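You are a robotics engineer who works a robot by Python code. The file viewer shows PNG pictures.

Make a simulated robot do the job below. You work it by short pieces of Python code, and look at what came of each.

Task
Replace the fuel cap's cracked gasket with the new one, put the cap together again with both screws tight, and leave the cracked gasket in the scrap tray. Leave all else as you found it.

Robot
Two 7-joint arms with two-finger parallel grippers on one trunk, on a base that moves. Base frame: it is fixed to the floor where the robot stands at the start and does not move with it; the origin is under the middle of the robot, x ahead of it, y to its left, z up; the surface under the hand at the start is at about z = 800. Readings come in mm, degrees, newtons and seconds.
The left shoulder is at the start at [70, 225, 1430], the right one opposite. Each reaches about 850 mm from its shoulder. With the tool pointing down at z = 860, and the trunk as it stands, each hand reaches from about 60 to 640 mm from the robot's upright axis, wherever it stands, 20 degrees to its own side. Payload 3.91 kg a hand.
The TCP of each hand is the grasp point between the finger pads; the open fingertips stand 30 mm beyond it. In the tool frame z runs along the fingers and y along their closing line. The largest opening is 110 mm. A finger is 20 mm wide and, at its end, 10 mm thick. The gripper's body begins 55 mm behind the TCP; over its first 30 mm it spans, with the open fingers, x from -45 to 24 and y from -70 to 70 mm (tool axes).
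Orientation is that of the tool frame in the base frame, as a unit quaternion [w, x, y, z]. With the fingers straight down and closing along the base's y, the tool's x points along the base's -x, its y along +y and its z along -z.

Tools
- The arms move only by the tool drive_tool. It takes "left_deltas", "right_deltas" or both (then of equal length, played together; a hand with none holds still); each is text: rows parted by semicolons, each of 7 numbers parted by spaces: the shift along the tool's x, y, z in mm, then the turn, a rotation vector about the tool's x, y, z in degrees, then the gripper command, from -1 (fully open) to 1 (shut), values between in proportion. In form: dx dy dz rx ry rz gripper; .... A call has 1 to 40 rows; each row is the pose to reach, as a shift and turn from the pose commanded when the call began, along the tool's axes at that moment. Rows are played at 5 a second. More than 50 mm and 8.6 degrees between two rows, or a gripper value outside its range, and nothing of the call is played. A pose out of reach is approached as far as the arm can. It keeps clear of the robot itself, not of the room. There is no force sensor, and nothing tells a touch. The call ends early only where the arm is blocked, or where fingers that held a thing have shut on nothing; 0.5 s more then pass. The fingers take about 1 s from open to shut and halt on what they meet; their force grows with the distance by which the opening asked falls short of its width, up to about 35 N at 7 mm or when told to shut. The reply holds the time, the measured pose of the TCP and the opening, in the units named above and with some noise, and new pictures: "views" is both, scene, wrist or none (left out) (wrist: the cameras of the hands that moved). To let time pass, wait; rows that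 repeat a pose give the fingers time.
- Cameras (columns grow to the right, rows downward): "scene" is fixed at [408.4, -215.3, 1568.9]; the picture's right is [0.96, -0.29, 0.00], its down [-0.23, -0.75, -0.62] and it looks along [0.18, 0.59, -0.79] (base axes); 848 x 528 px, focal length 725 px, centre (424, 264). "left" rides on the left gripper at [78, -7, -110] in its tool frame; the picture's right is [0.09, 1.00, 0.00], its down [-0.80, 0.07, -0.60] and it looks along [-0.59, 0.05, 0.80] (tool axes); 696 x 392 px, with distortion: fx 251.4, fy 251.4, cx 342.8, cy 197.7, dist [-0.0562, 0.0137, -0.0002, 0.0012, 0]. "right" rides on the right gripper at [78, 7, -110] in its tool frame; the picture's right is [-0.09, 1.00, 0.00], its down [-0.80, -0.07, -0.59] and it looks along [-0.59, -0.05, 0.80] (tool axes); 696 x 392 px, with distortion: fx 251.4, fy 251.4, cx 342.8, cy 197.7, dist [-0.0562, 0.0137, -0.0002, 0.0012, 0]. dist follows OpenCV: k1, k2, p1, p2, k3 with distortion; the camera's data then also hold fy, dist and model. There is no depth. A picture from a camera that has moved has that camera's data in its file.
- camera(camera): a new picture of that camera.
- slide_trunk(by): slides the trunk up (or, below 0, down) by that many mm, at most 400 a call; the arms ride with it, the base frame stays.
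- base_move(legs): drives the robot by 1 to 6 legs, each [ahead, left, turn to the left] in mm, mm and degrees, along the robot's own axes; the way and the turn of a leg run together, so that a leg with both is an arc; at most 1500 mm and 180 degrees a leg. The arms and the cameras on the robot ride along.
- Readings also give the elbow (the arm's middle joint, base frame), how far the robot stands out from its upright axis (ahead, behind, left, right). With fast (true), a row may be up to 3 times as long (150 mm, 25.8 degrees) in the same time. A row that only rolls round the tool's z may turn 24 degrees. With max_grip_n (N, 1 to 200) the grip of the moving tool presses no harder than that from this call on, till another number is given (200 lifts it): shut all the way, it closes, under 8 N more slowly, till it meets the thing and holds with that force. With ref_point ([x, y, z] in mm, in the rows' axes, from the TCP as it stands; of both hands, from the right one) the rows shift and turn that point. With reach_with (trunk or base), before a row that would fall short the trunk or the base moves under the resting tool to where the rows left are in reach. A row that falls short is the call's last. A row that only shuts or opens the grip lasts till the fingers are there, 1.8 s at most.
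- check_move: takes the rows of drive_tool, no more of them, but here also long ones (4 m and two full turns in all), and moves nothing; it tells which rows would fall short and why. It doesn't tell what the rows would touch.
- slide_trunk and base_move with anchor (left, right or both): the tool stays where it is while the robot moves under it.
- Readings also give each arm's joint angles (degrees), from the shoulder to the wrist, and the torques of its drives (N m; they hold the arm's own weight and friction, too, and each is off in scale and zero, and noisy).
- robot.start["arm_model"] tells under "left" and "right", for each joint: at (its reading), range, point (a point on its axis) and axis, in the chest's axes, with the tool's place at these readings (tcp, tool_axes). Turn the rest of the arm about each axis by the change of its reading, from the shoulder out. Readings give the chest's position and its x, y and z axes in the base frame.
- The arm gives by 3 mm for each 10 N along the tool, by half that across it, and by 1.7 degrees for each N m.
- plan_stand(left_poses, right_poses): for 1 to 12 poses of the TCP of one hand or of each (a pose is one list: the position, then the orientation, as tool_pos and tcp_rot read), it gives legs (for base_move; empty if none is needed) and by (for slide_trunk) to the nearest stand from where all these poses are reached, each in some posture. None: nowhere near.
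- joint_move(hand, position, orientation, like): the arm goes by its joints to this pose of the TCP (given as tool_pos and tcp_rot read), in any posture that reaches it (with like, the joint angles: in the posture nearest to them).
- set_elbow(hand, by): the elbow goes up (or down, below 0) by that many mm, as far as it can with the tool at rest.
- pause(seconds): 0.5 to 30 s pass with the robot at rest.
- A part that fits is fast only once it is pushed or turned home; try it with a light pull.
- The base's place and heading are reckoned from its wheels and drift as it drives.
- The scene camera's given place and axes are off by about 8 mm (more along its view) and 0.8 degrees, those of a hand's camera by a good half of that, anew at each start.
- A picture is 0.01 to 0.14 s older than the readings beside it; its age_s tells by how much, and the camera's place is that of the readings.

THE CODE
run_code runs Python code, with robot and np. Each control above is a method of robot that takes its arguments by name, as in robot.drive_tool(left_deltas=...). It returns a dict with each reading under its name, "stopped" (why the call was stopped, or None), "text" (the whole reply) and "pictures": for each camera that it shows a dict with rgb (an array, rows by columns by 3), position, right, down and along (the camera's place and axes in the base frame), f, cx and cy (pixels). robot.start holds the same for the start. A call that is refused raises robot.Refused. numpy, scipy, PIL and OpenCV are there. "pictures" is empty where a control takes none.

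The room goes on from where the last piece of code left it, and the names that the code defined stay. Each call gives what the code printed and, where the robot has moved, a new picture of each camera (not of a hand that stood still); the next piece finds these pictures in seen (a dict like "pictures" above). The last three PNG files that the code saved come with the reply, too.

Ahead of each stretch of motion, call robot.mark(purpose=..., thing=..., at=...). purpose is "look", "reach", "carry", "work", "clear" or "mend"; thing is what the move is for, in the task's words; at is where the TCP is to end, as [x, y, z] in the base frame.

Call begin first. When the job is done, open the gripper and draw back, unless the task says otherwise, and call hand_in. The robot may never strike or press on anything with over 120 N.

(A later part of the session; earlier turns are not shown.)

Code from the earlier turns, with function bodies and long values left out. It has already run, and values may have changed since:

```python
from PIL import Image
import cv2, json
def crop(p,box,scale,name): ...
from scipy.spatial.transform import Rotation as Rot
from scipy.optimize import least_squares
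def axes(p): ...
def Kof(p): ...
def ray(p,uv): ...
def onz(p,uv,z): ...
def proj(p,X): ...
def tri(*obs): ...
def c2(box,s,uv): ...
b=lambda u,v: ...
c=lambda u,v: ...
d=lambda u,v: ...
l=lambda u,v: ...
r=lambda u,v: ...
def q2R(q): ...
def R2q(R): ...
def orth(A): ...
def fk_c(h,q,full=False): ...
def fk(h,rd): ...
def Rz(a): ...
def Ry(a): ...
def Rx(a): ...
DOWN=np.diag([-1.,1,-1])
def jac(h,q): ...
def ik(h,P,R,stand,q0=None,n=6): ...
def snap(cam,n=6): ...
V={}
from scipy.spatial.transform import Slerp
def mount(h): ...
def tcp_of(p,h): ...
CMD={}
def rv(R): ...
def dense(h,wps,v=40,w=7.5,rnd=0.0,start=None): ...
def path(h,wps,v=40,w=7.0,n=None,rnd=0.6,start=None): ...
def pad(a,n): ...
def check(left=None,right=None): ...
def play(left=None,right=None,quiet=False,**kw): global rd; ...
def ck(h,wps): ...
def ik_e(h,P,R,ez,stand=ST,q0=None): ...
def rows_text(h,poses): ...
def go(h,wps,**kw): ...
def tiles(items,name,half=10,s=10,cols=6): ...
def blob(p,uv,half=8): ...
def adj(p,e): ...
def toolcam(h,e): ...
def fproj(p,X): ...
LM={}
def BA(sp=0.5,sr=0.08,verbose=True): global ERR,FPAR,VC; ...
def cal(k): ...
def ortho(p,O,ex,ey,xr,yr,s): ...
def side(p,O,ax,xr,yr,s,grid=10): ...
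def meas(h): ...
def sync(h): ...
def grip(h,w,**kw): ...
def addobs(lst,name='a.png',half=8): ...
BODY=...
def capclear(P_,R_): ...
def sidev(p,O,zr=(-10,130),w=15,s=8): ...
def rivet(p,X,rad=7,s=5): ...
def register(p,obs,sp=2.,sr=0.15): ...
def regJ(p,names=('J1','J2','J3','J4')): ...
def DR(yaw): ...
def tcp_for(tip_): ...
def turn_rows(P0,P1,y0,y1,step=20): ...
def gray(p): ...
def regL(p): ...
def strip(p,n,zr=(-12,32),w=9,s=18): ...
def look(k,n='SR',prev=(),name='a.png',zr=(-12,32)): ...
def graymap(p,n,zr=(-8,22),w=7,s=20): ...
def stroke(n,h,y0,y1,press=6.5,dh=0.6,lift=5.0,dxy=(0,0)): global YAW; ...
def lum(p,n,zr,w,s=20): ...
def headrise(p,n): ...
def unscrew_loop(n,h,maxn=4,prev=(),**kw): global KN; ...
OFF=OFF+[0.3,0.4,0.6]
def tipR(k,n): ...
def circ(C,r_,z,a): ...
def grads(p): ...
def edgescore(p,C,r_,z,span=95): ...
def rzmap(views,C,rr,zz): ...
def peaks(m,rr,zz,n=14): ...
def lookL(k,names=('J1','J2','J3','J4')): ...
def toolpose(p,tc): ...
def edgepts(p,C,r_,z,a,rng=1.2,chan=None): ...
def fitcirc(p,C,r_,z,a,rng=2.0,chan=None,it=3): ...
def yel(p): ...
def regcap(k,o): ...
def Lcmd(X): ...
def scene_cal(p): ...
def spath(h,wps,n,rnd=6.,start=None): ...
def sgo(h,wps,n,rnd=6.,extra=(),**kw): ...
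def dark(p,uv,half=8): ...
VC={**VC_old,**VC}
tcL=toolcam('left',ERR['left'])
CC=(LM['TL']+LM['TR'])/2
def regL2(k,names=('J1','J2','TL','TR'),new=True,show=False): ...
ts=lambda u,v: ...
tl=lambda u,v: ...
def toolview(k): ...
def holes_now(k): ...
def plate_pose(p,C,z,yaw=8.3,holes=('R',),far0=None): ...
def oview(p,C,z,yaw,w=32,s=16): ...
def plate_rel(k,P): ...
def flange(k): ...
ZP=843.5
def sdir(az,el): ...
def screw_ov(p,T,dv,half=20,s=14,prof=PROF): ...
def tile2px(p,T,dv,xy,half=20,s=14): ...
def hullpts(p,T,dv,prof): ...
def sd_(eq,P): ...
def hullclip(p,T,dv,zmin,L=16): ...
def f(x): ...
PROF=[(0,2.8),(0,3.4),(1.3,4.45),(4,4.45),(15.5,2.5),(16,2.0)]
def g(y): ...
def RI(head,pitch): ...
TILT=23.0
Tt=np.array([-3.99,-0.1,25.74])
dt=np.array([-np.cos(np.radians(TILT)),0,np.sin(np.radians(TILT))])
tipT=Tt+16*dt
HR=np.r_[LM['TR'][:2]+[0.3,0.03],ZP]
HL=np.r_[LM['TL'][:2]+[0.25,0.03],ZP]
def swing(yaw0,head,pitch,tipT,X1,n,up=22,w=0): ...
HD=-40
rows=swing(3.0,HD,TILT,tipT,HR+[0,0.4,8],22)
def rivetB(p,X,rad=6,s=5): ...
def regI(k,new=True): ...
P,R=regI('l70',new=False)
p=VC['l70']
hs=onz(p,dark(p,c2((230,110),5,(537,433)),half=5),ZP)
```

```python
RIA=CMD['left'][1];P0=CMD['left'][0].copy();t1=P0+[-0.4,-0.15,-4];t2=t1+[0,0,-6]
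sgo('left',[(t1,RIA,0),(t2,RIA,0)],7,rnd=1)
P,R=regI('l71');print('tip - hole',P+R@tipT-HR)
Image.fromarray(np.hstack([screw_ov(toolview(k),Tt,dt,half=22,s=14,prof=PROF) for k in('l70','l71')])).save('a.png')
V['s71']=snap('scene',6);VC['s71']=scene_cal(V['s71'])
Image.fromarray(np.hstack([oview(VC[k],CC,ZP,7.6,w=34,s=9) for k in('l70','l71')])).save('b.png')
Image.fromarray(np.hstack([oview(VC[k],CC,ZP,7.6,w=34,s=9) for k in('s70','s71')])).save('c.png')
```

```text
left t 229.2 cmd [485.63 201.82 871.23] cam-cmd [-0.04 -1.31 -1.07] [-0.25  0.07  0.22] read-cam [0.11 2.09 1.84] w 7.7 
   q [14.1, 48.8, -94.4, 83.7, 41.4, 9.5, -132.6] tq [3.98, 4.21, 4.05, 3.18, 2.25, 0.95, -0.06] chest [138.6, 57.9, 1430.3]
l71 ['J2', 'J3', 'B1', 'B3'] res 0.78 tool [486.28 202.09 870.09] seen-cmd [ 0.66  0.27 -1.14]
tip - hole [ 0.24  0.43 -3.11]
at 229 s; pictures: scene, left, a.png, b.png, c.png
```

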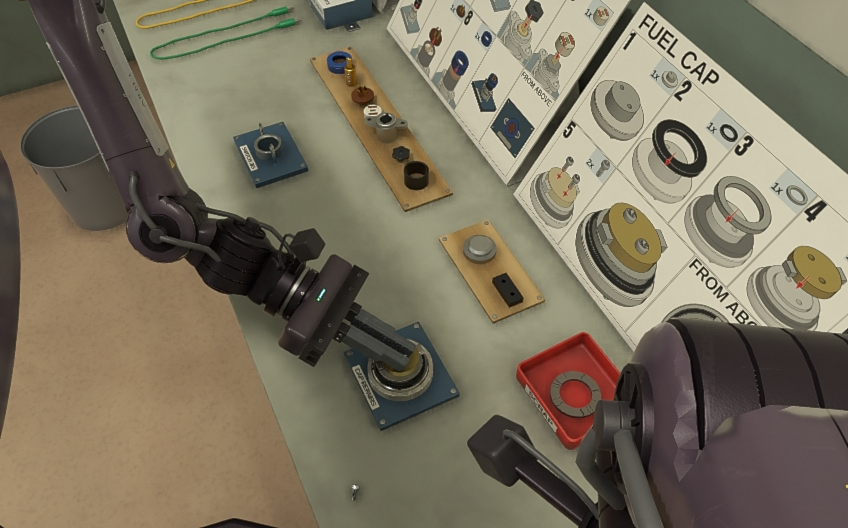

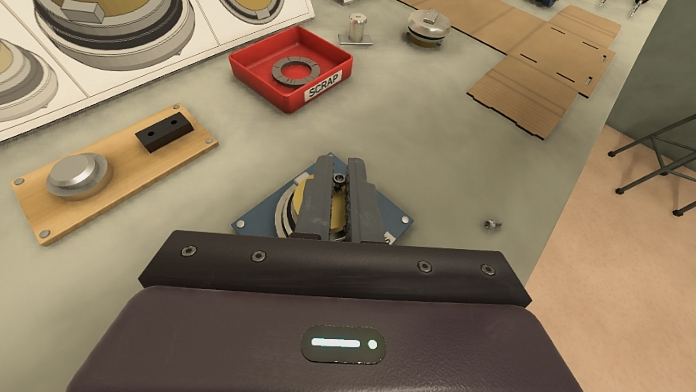

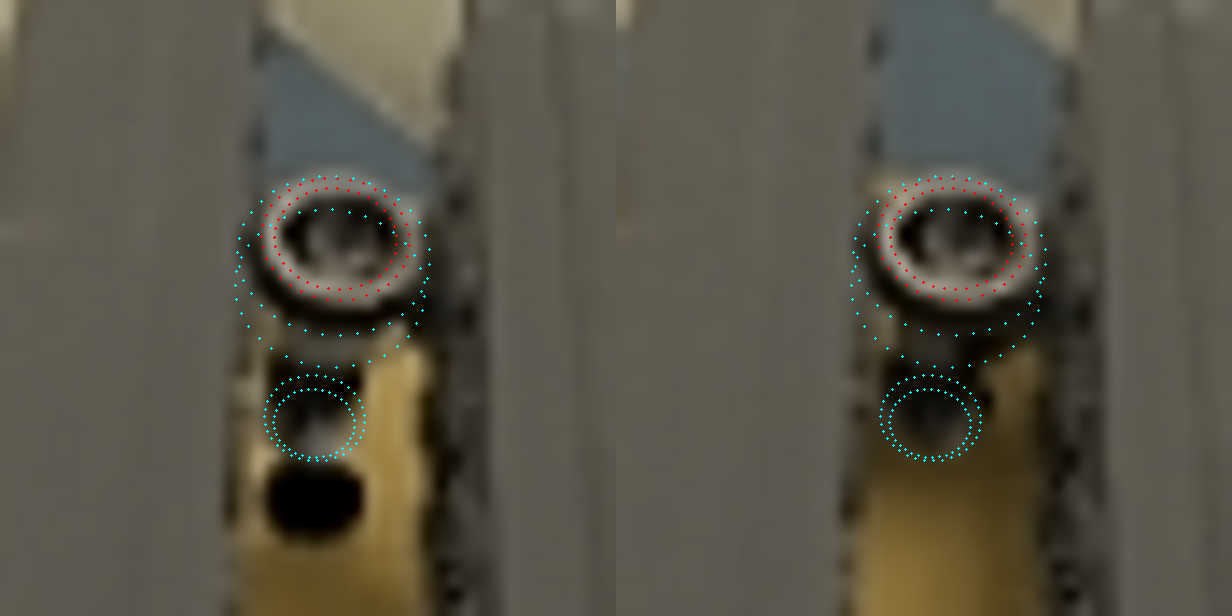

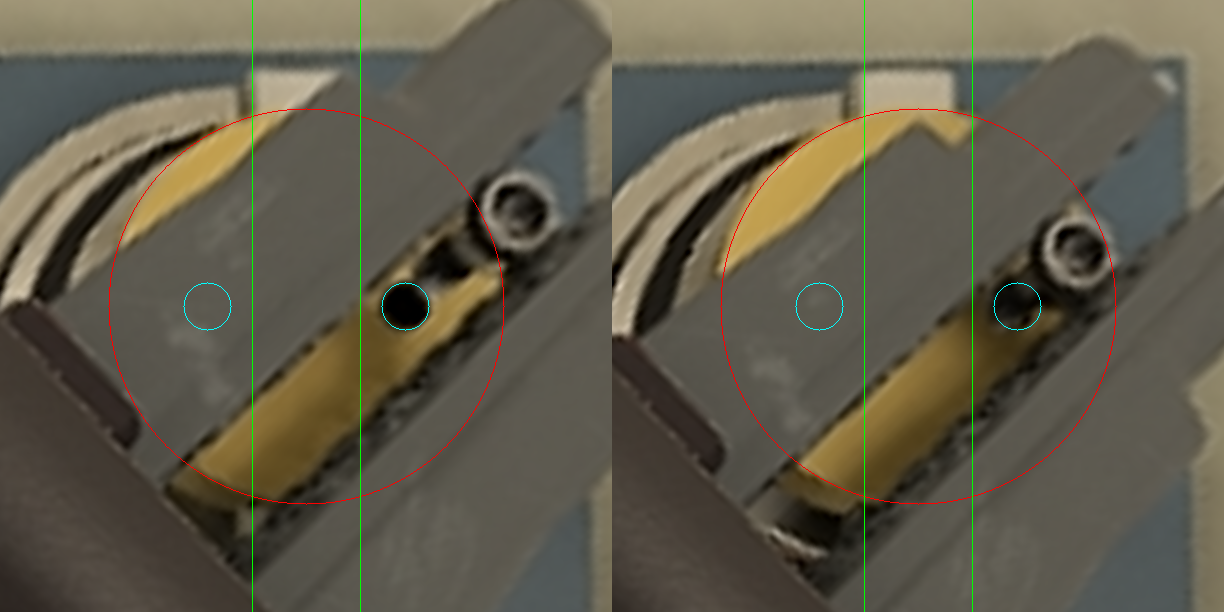

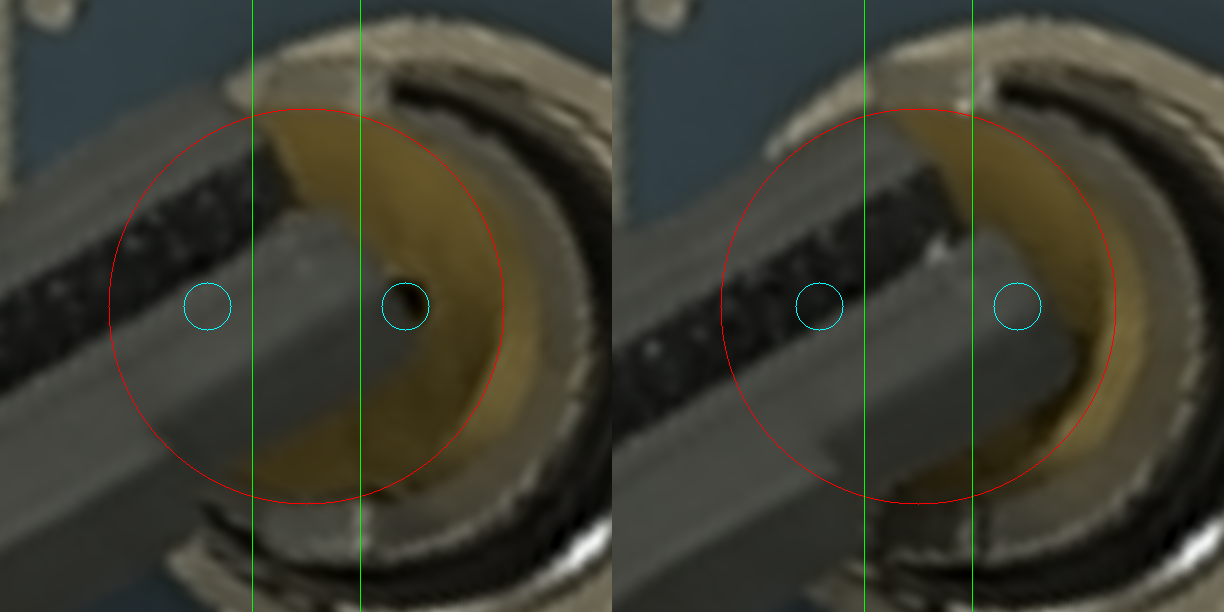

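```python
def plate_fit(sets,C=None):
    C=np.array(CC[:2] if C is None else C,float)
    for it in range(2):
        X=[]
        for k,z,a in sets:
            p=VC[k]; f=p['f32']; ch=((f[...,0]-f[...,2])/(f[...,0]+f[...,2]+20)).astype(np.float32)
            uv,w=edgepts(p,C,21.9,z,np.radians(a),2.0 if it==0 else 1.3,ch); X+=[onz(p,u,z)[:2] for u in uv]
        X=np.array(X); s=least_squares(lambda x:np.linalg.norm(X-x,axis=1)-21.9,C,loss='cauchy',f_scale=0.2); C=s.x
    return C-CC[:2],round(float(np.median(abs(s.fun))),2)
def lug(k,far=1,z=842.8):
    Q=Rz(7.6); im=ortho(VC[k],[CC[0],CC[1],z],Q[:,1],Q[:,0],(-10,10),(23.3,25.3) if far>0 else(-25.3,-23.3),20).astype(float).mean((0,2))
    g=np.abs(im[6:]-im[:-6]); y=np.arange(-10,10,.05)[3:-3]
    return [round(float(y[m][g[m].argmax()]),2) for m in((y>3)&(y<8.5),(y<-2.5)&(y>-8))]
for s_,l_ in(('s70','l70'),('s71','l71')):
    print(s_,plate_fit([(s_,835.6,np.arange(-140,-40,3.))]),plate_fit([(l_,ZP,np.arange(28,76,2.))]),plate_fit([(s_,835.6,np.arange(-140,-40,3.)),(s_,ZP,np.arange(-15,-8,1.)),(l_,ZP,np.arange(28,76,2.))]),lug(l_))
print(lug('l66'),lug('l66',-1))
Image.fromarray(np.hstack([oview(VC[k],CC,ZP,7.6,w=30,s=20)[:700,150:850] for k in('l70','l71')])).save('b.png')
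```

```text
s70 (array([0.02, 0.33]), 0.39) (array([0.66, 0.59]), 0.39) (array([0.53, 0.42]), 0.24) [5.35, -2.55]
s71 (array([ 0.22, -0.35]), 0.18) (array([0.24, 1.33]), 0.38) (array([0.6 , 0.02]), 0.36) [6.2, -4.15]
[5.15, -5.5] [5.75, -5.35]
at 229 s; pictures: b.png
```

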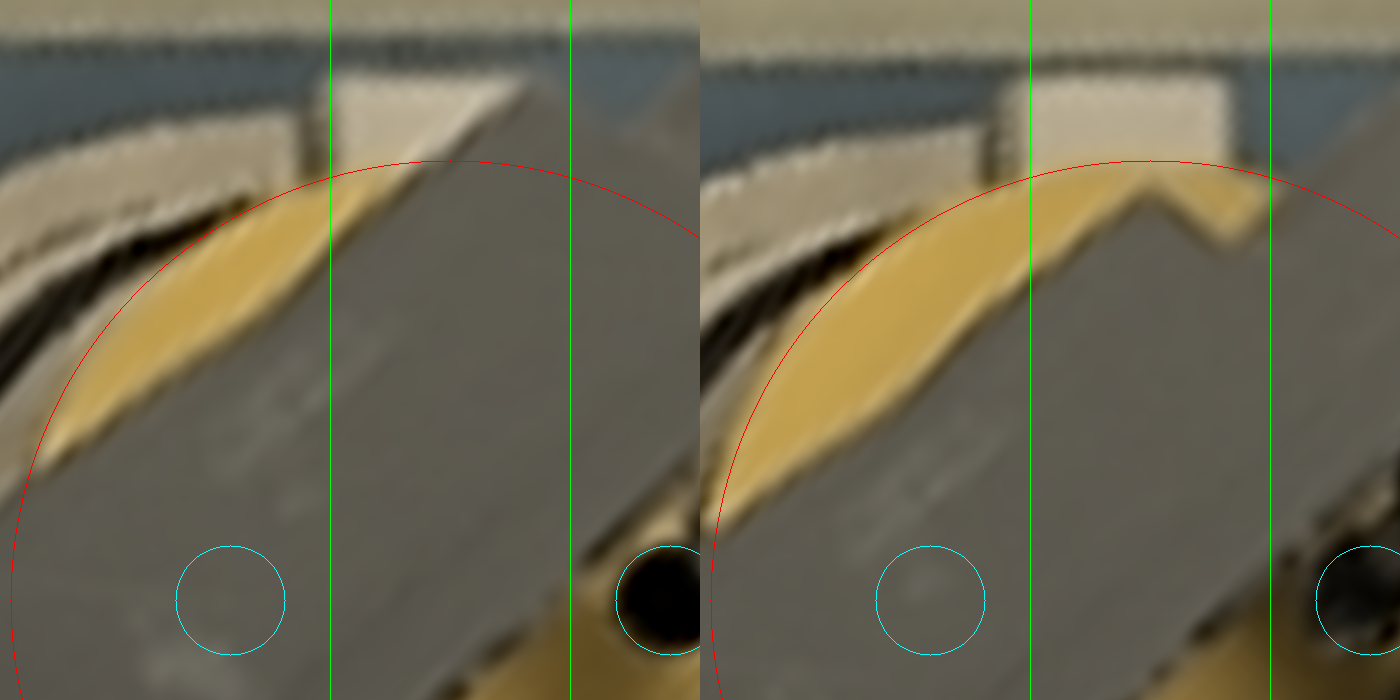

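```python
sgo('left',[(CMD['left'][0]+[-0.55,-0.55,-3.5],RIA,0)],4)
P,R=regI('l72');print('tip - thread',P+R@tipT-np.r_[LM['TR'][:2],ZP])
V['s72']=snap('scene',6);VC['s72']=scene_cal(V['s72'])
print(lug('l72'),plate_fit([('l72',ZP,np.arange(28,76,2.))]))
Image.fromarray(np.hstack([oview(VC[k],CC,ZP,7.6,w=32,s=11) for k in('l72','s72')])).save('b.png')
Image.fromarray(np.hstack([screw_ov(toolview(k),Tt,dt,half=22,s=14,prof=PROF) for k in('l70','l72')])).save('a.png')
```

```text
left t 230.3 cmd [485.08 201.27 867.73] cam-cmd [-0.02 -0.25  0.06] [-0.19  0.09  0.1 ] read-cam [-0.06  0.38 -0.69] w 7.7 
   q [13.9, 48.3, -94.4, 82.9, 41.6, 9.8, -132.5] tq [3.85, 3.91, 4.19, 3.32, 2.15, 1.01, 0.0] chest [138.6, 57.8, 1430.3]
l72 ['J2', 'J3', 'B1', 'B3'] res 0.42 tool [485.71 201.93 867.16] seen-cmd [ 0.63  0.66 -0.57]
tip - thread [-0.07  0.3  -6.06]
[7.05, -4.05] (array([0.09, 1.61]), 0.2)
at 230 s; pictures: scene, b.png, a.png
```

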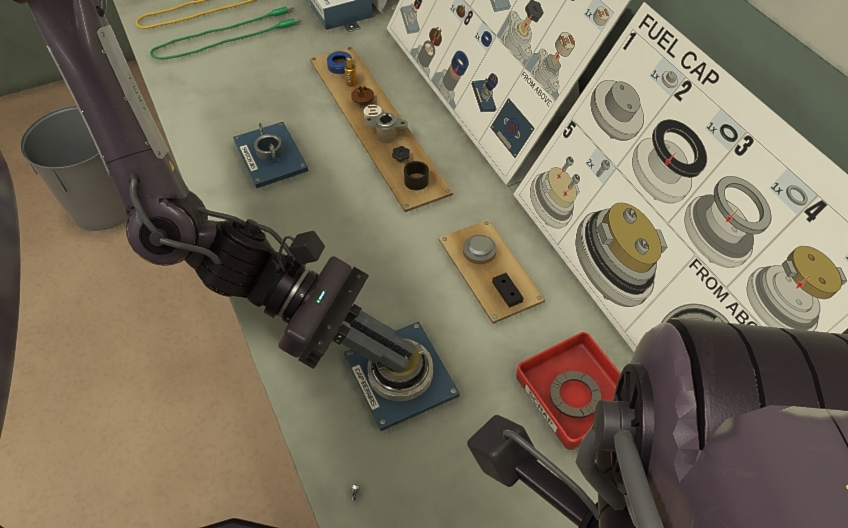

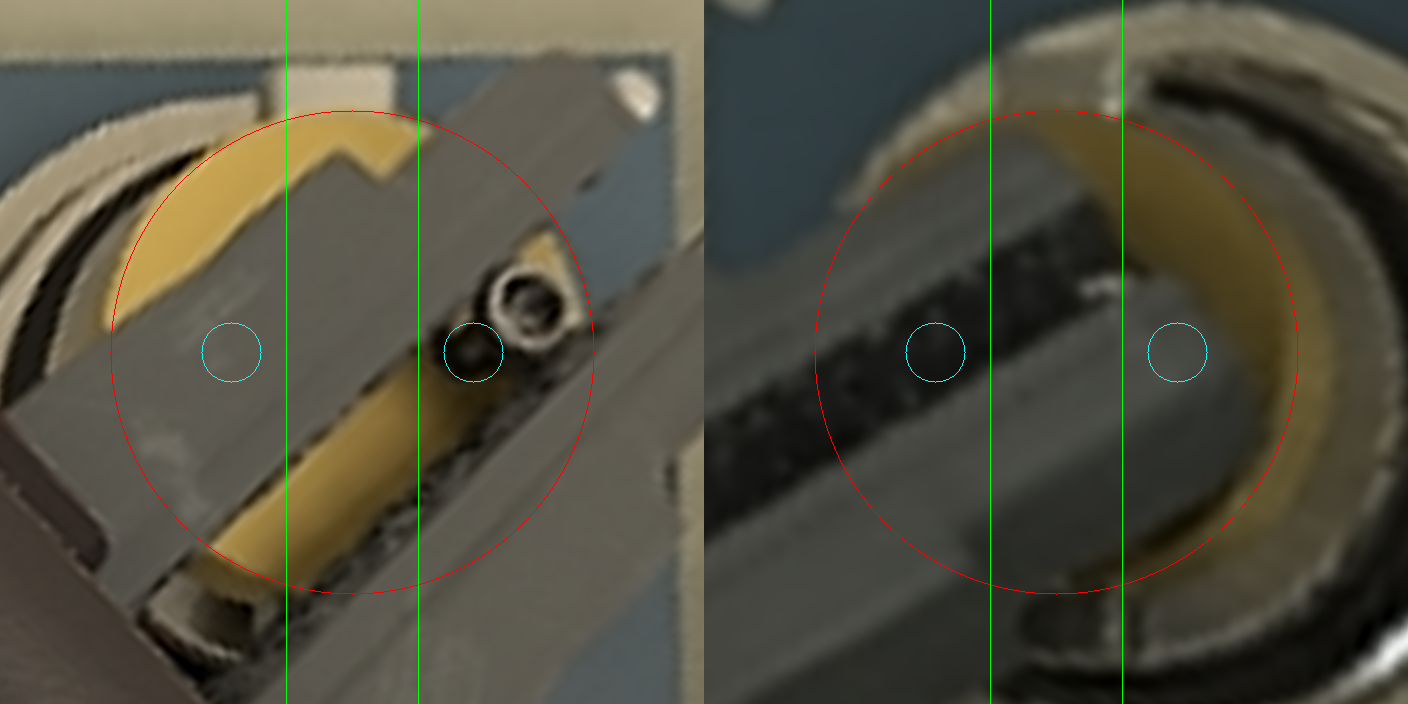

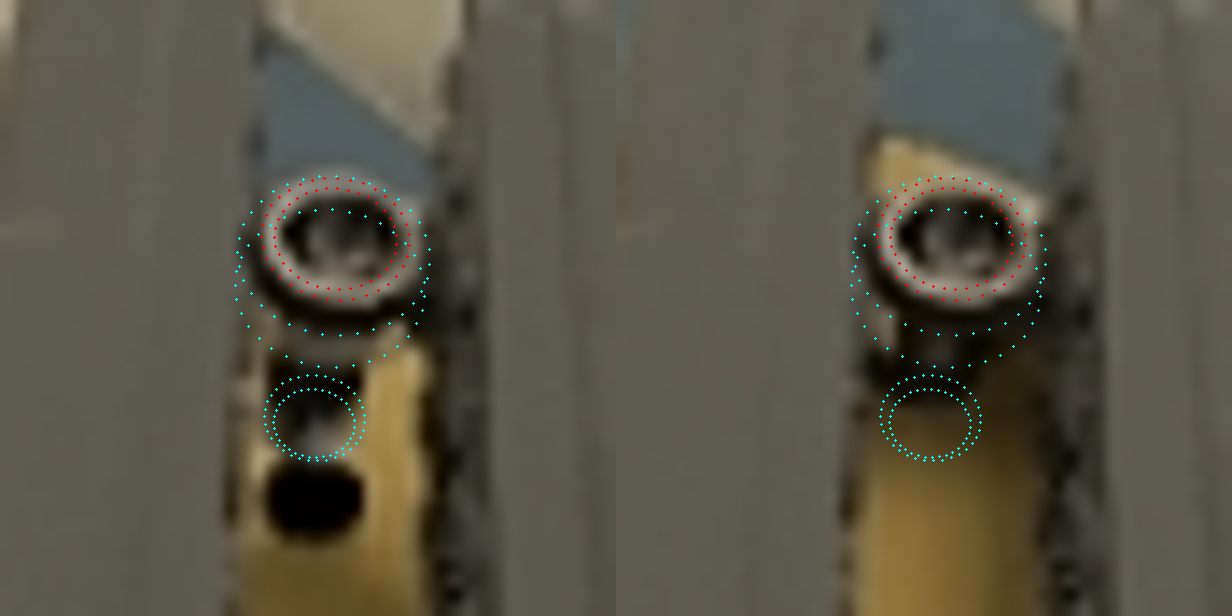

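```python
sgo('left',[(CMD['left'][0]+[-0.1,-1.15,-0.5],RIA,0)],3)
P,R=regI('l73');print('tip - thread',P+R@tipT-np.r_[LM['TR'][:2],ZP])
V['s73']=snap('scene',6);VC['s73']=scene_cal(V['s73'])
print(lug('l73'),plate_fit([('l73',ZP,np.arange(28,76,2.))]))
Image.fromarray(np.hstack([oview(VC[k],CC,ZP,7.6,w=32,s=11) for k in('l73','s73')])).save('b.png')
```

```text
left t 231.2 cmd [484.98 200.12 867.23] cam-cmd [ 1.37 -0.5  -1.07] [-0.14  0.19 -0.02] read-cam [-0.15  2.27  0.34] w 7.7 
   q [14.0, 48.1, -94.4, 82.6, 41.3, 10.0, -132.5] tq [4.61, 4.25, 3.89, 4.34, 2.62, 1.51, -0.06] chest [138.8, 58.1, 1430.2]
l73 ['J2', 'J3', 'B1', 'B3'] res 0.66 tool [485.76 200.9  865.4 ] seen-cmd [ 0.79  0.78 -1.83]
tip - thread [-0.12 -0.74 -7.88]
[6.45, -4.9] (array([0.56, 0.68]), 0.17)
at 231 s; pictures: scene, b.png
```

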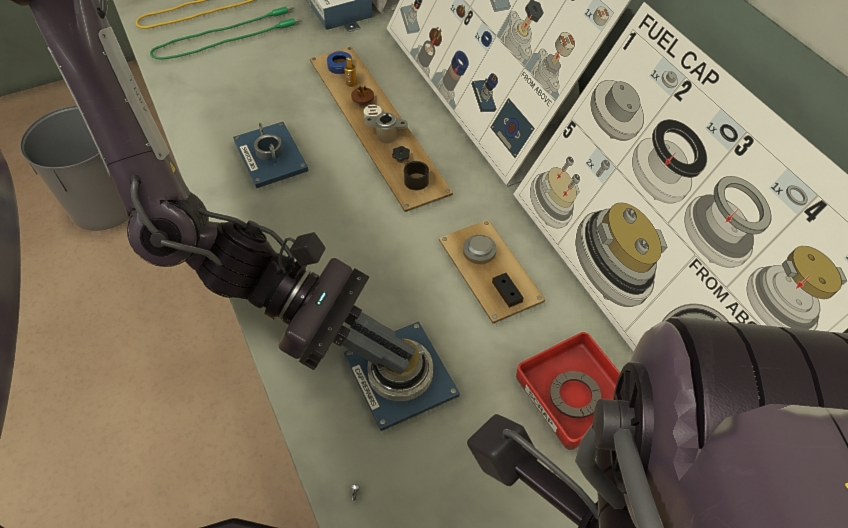

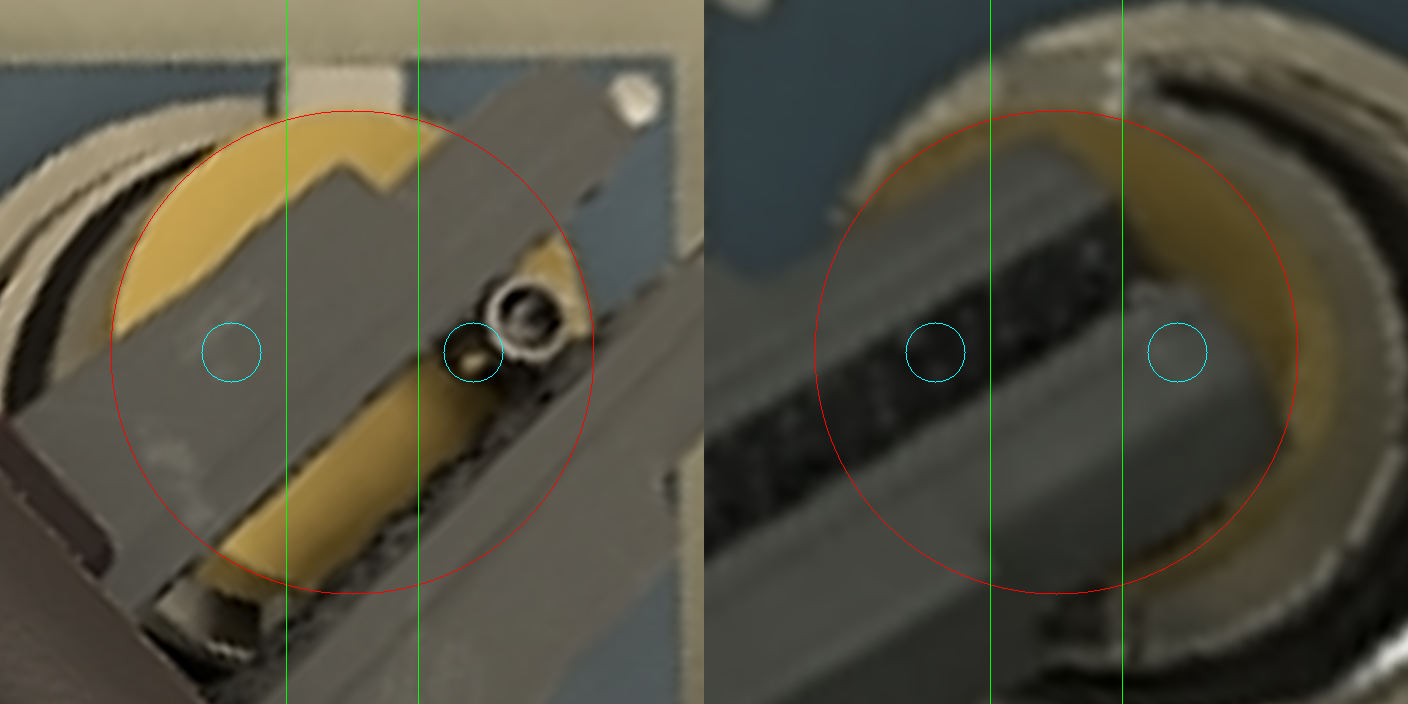

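```python
P0=CMD['left'][0].copy(); INS_A=(P0.copy(),P.copy(),R.copy())
robot.mark(purpose='clear',thing="screw",at=(P0+[0,0,35]).tolist())
play([(P0,RIA,w) for w in(12,12,17,24)]+spath('left',[(P0+[0,0,35],RIA,50)],6,start=[P0,RIA,30]))
P,R=regI('l74');V['s74']=snap('scene',6);VC['s74']=scene_cal(V['s74'])
p=VC['l74'];print('hole L - thread',onz(p,dark(p,proj(p,HL),half=6),ZP)[:2]-LM['TL'][:2],plate_fit([('l74',ZP,np.r_[-110:-12:2.,28:60:2.])]),lug('l74'))
Image.fromarray(np.hstack([oview(VC[k],CC,ZP,7.6,w=32,s=11) for k in('l74','s74')])).save('b.png')
Image.fromarray(screw_ov(p,np.r_[LM['TR'][:2],851.4],np.array([0,0,-1.]),half=22,s=18,prof=PROF[:4])).save('a.png')
```

```text
left t 235.4 cmd [484.98 200.12 902.23] cam-cmd [ 0.18 -1.19 -0.63] [-0.29  0.18 -0.24] read-cam [1.14 2.07 0.  ] w 48.7 
   q [15.6, 53.8, -94.7, 92.4, 40.0, 6.7, -134.8] tq [4.58, 4.57, 4.31, 4.03, 1.88, 0.79, -0.05] chest [138.6, 57.9, 1430.3]
l74 ['J4', 'B1'] res 0.1 tool [485.7  199.74 901.35] seen-cmd [ 0.72 -0.38 -0.88]
hole L - thread [0.34 0.1 ] (array([1.5 , 0.21]), 0.3) [5.15, -4.8]
at 235 s; pictures: scene, left, b.png, a.png
```

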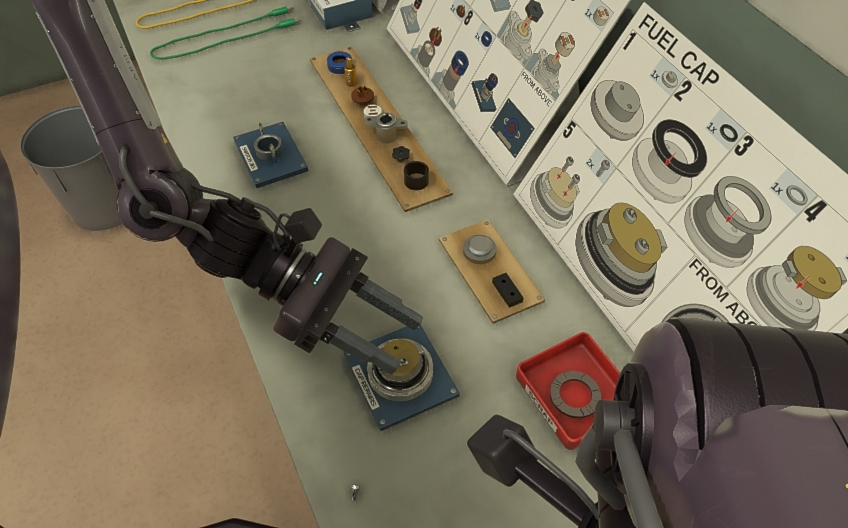

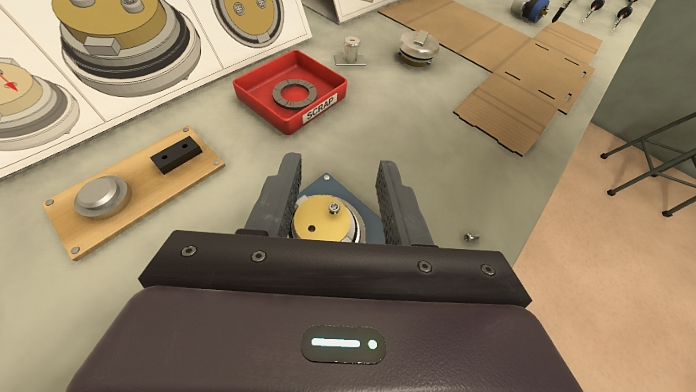

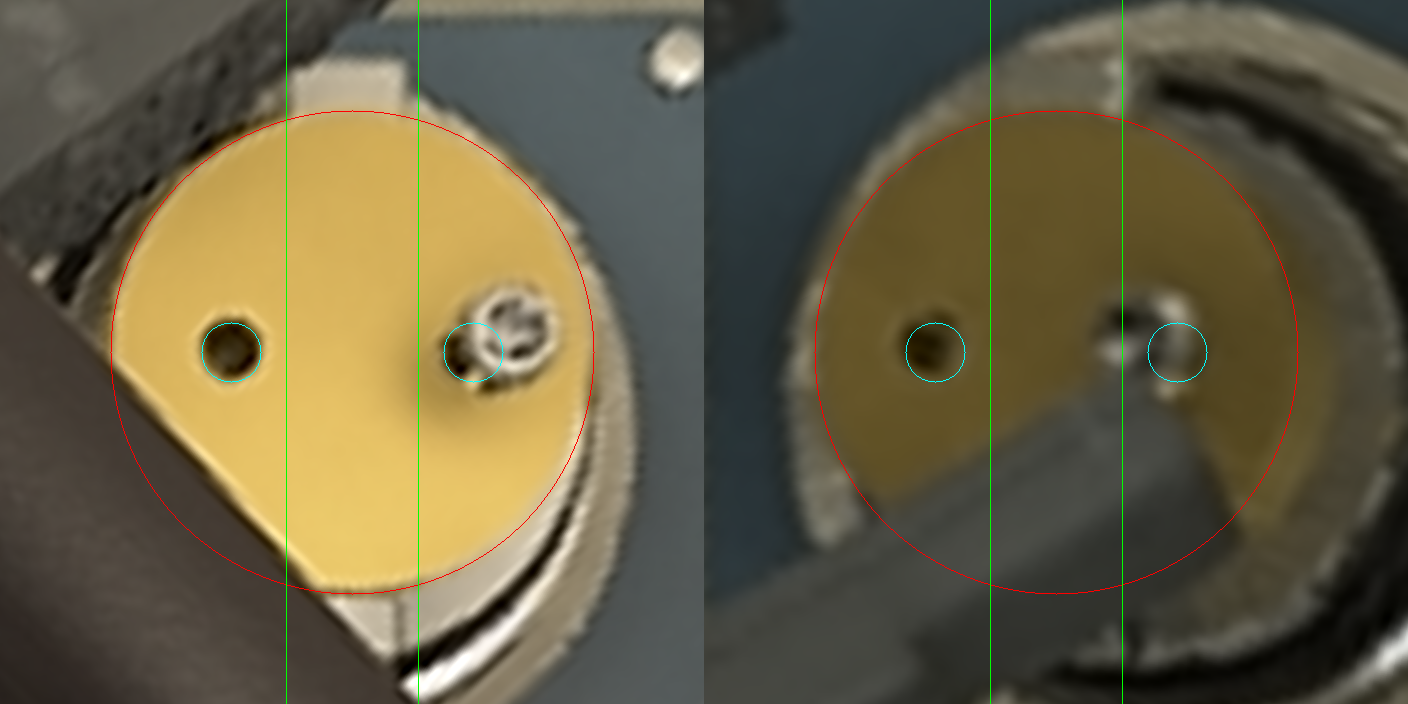

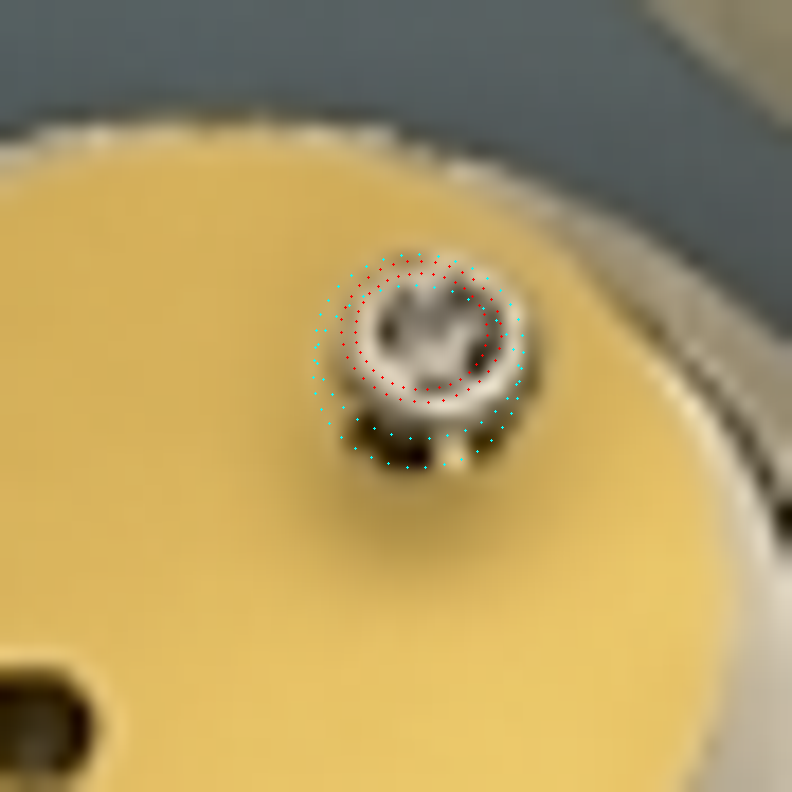

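```python
zt=Rz(-25)[:,0];xt=Rz(-25)[:,1];ROB2=np.c_[xt,np.cross(zt,xt),zt];S_=np.r_[CC[:2],847.3];POB2=S_-60*xt+12*zt+[0,0,62]
P,R,_=CMD['left'];SLp=Slerp([0,1],Rot.from_matrix([R,ROB2]))
pl=path('left',[(P+[-2,-15,35],SLp(0.3).as_matrix(),35),(POB2+[0,0,30],SLp(0.9).as_matrix(),24),(POB2,ROB2,24)],v=20,w=7.5)
print(POB2,[round(capclear(a,b_)) for a,b_,_ in pl])
LM['SR0'],LM['SL0']=LM['SR'].copy(),LM['SL'].copy()
LM['SR']=np.r_[LM['TR'][:2],847.1];LM['SL']=np.r_[LM['TL'][:2],847.1]
Pover=tcp_for(LM['SR']+[0,0,4.2+5.5])
pr=path('right',[((572,150,1062),DR(330),0),(Pover+[12,-4,10],DR(338),0),(Pover,DR(338),0)],v=36)
pr=[tuple(CMD['right'])]*(len(pl)+4-len(pr))+pr
c_=check(pl,pr);print(len(pl),len(pr),c_)
def seg_clear(Pl,Rl,Pr):
    X=Pl+BODY@Rl.T; z=X[:,2]-(Pr[2]-172); rad=np.where(z<0,-99,np.where(z<98,3,np.where(z<140,16,36))); return (np.linalg.norm(X[:,:2]-Pr[:2],axis=1)-rad).min()
print([round(seg_clear(a[0],a[1],b_[0])) for a,b_ in zip(pad(pl,len(pr)),pr)])
```

```text
[486.82 138.81 909.3 ] [38, 44, 50, 56, 54, 45, 38, 35, 36, 35, 35, 34, 27, 21, 24]
15 19 every row is in reach
[323, 298, 295, 291, 286, 281, 276, 255, 218, 181, 146, 113, 83, 62, 51, 47, 39, 41, 40]
at 235 s; pictures: scene
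```

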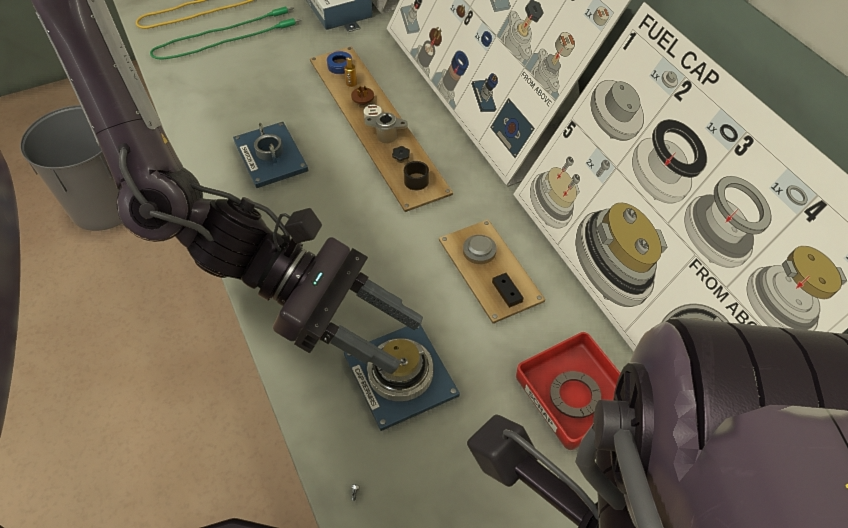

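```python
robot.mark(purpose='reach',thing="screw",at=Pover.tolist())
play(pl,pr);YAW=338
P,R=regI('l75');V['r75']=snap('right',4);VC['r75'],e,res,m=regJ(adj(V['r75'],ERR['right']));print(e,res,m)
cs=[]
for k_,z in(('r11',-3.4),('r12',-3.0)):
    q=regJ(adj(V[k_],ERR['right']))[0]; cs.append(axes(q).T@(LM['SR0']+[0,0,z]-q['position']))
TIPC=np.mean(cs,0);print('tip - thread axis',tipR('75','SR'))
Image.fromarray(np.hstack([strip(VC['l75'],n,(-12,32),12) for n in('SR','SL')])).save('a.png')
Image.fromarray(oview(VC['l75'],CC,ZP,7.6,w=32,s=14)).save('b.png')
Image.fromarray(np.hstack([cv2.resize(V[k]['rgb'][80:230,300:380],None,fx=6,fy=6,interpolation=cv2.INTER_CUBIC) for k in('r12','r75')])).save('c.png')
```

```text
left t 239.8 cmd [486.82 138.81 909.3 ] cam-cmd [ 0.24 -0.32 -0.15] [-0.04  0.04 -0.44] read-cam [1.53 1.41 0.45] w 24.9 
   q [-5.4, 27.0, -72.3, 71.2, 57.7, 26.8, -50.7] tq [1.83, 1.23, 1.87, 4.56, 1.99, 1.16, -0.03] chest [138.3, 59.4, 1429.9]
right t 239.8 cmd [ 503.85  189.21 1032.7 ] cam-cmd [-0.72  2.51  0.23] [-0.3  -0.04 -0.08] read-cam [ 0.48 -0.72  1.06] w 28.7 
   q [91.6, -16.6, -118.1, 79.1, -62.4, 6.6, -151.1] tq [14.92, 1.66, 7.36, -1.05, 0.07, 0.08, 0.01] chest [138.3, 59.4, 1429.9]
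l75 ['J2'] res 0.04 tool [487.92 140.16 907.23] seen-cmd [ 1.09  1.35 -2.07]
[-0.93  0.46 -0.14 -0.01 -0.01 -0.03] 0.08713458255516571 2
tip - thread axis [ 0.52  1.83 10.03]
at 240 s; pictures: scene, right, left, a.png, b.png, c.png
```

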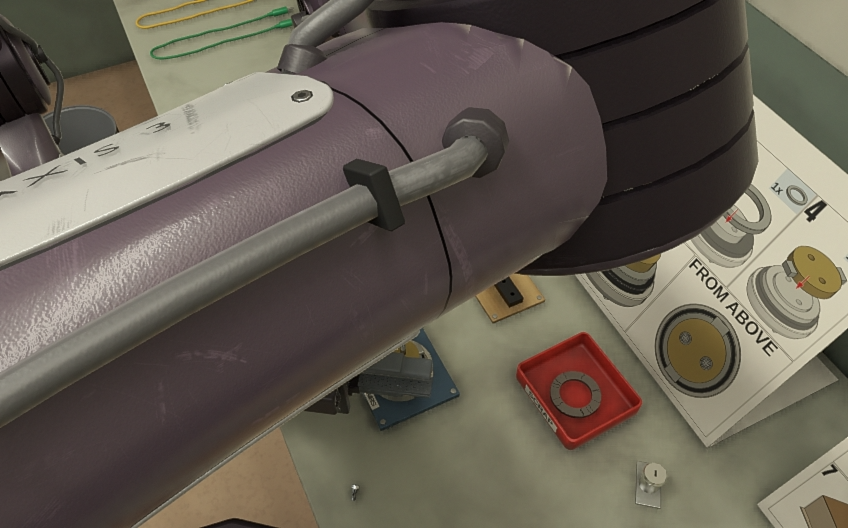

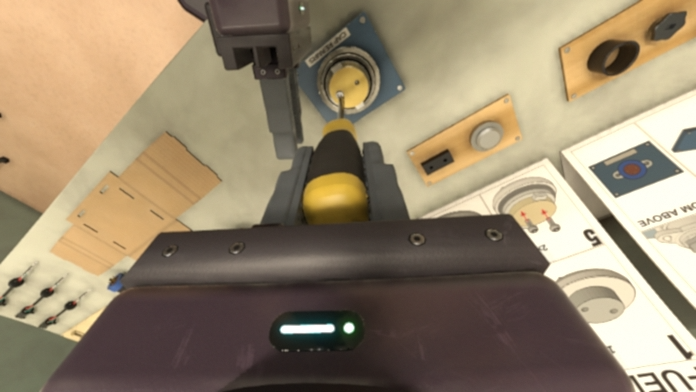

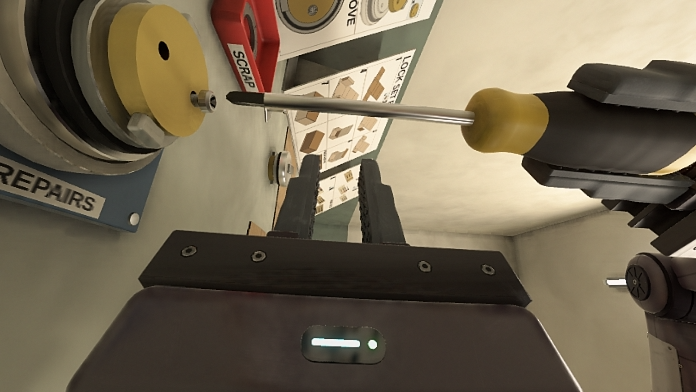

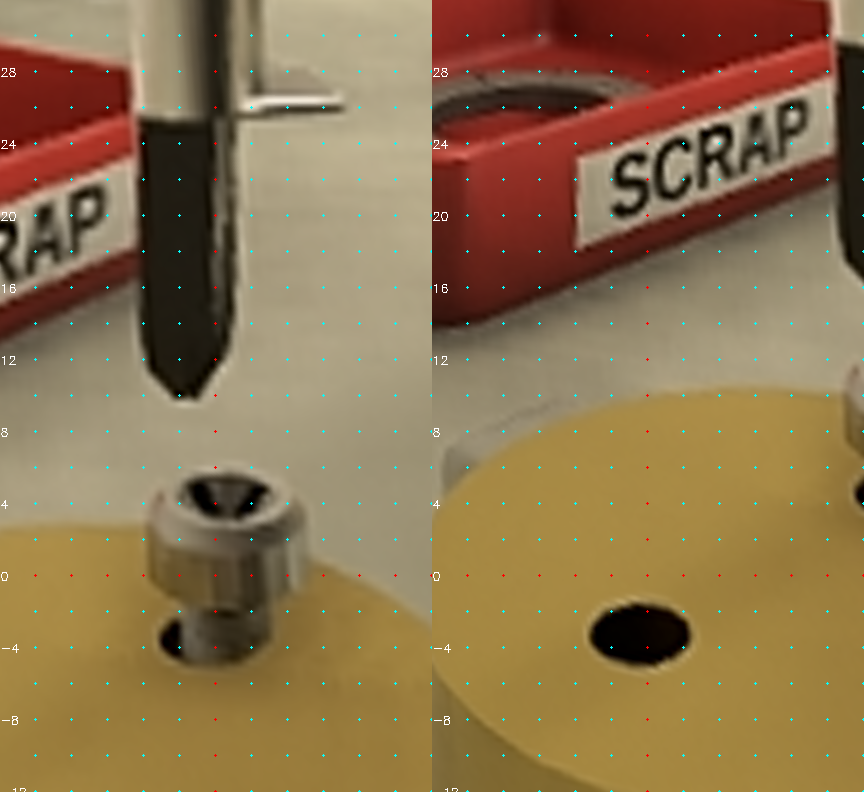

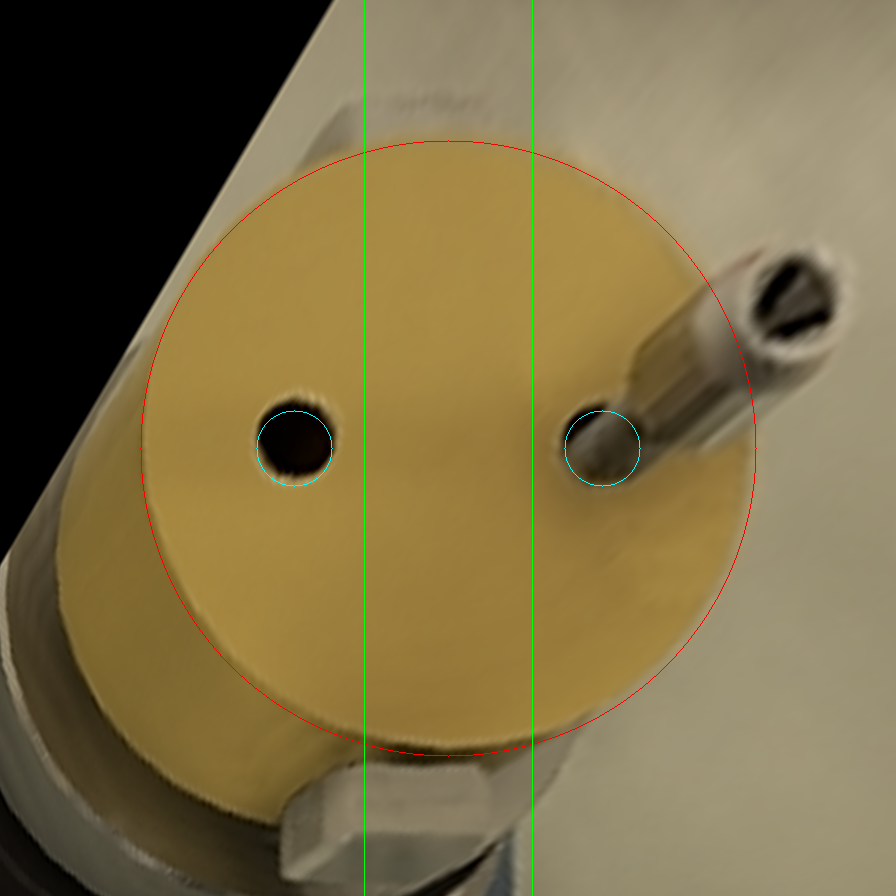

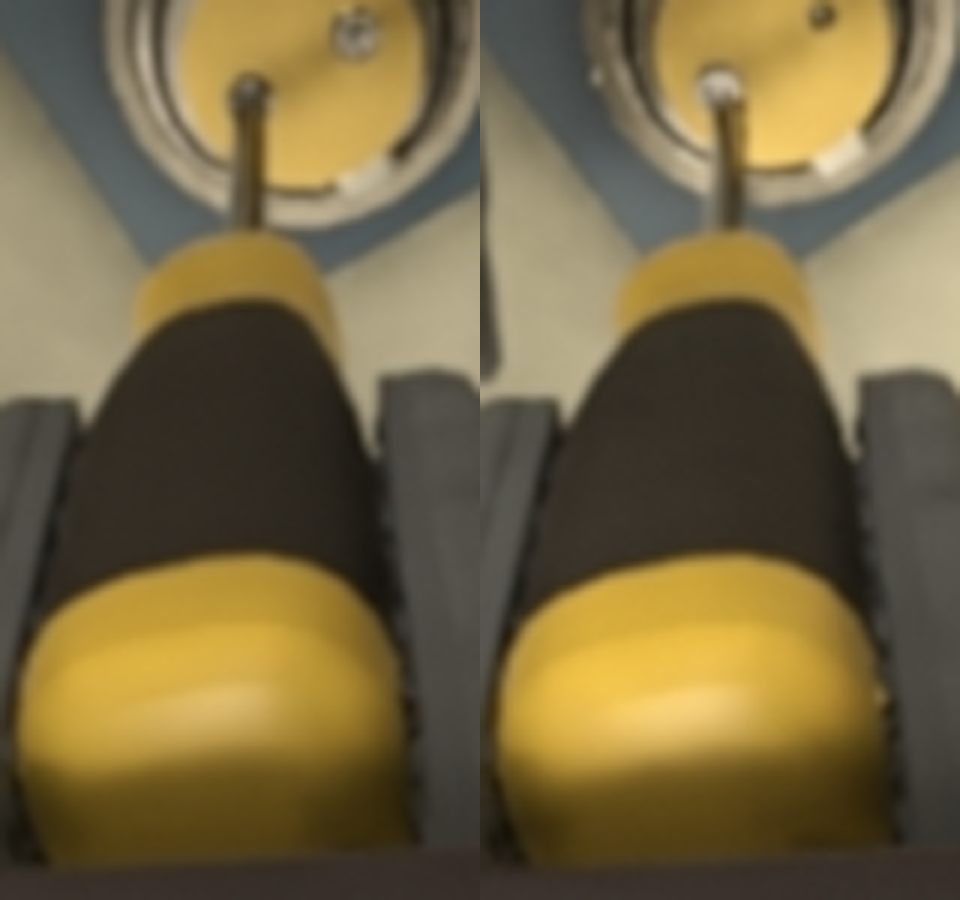

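```python
p=adj(V['l75'],ERR['left']);q=VC['l75']
VC['l75'],e,res=register(p,[(LM['J2'],rivet(q,LM['J2'])[0]),(np.r_[LM['TL'][:2]+[0.35,0.2],ZP],dark(q,proj(q,HL),half=13))],1.5,0.12);print(e,res)
REF='l75'
def gray(p):
    g=p['f32'].mean(2); return (g/g[20:220,10:220].mean()).astype(np.float32)
def regL(p):
    ref=VC[REF]; m=np.zeros((392,696),np.uint8); c0=np.r_[CC[:2],847.1]
    a0=np.arctan2(*(ref['position'][:2]-CC[:2])[::-1])
    pts=[c0+[r_*np.cos(a),r_*np.sin(a),z] for a in np.linspace(0,6.28,40) for r_,z in((26,-13),(32,-26))]
    cv2.fillConvexPoly(m,cv2.convexHull(fproj(ref,np.array(pts)).astype(np.int32)),255)
    pts=[c0+[r_*np.cos(a),r_*np.sin(a),z] for a in np.linspace(0,6.28,40) for r_,z in((23,-12),(24,0),(15,40))]
    cv2.fillConvexPoly(m,cv2.convexHull(fproj(ref,np.array(pts)).astype(np.int32)),0)
    pts=[c0+Rz(7.6)@[x,y,z] for x in(-29,-20) for y in(-9,9) for z in(-12,-3)]
    cv2.fillConvexPoly(m,cv2.convexHull(fproj(ref,np.array(pts)).astype(np.int32)),0)
    m[:6]=0;m[:,:6]=0
    W=np.eye(2,3,dtype=np.float32)
    cc,W=cv2.findTransformECC(gray(p),gray(V[REF]),W,cv2.MOTION_TRANSLATION,(3,100,1e-6),m,3)
    q=dict(ref); q.pop('g',None); q['f32']=p['f32'];q['rgb']=p['rgb']; q['cx']=ref['cx']-W[0,2]*0.8; q['cy']=ref['cy']-W[1,2]*0.8
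    return q,W[:,2],cc
OFF=OFF+[-0.5,-1.6,-0.2]
robot.mark(purpose='work',thing="screw",at=tcp_for(LM['SR']).tolist())
sgo('right',[(tcp_for(LM['SR']+[0,0,6.5]),DR(YAW),0),(tcp_for(LM['SR']+[0,0,3.0]),DR(YAW),0)],4,rnd=0.5)
look('76',prev=('75',));print(tipR('76','SR'))
```

```text
[-1.88 -1.63 -1.11  0.04  0.   -0.01] 0.05733871101003274
right t 241.5 cmd [ 503.35  187.61 1025.8 ] cam-cmd [-1.    0.79  0.72] [-0.35 -0.01 -0.1 ] read-cam [-0.04 -2.   -0.72] w 28.7 
   q [91.0, -16.1, -118.7, 79.5, -61.8, 6.0, -151.1] tq [14.95, 1.14, 6.98, -1.11, 0.21, 0.07, -0.02] chest [138.1, 59.6, 1429.9]
left shift [-2.24 -0.21] 0.993 right reg [-1.2   0.87  0.16 -0.03 -0.   -0.05] 0.15 2
[ 0.04 -2.14  3.65]
at 242 s; pictures: scene, right, a.png
```

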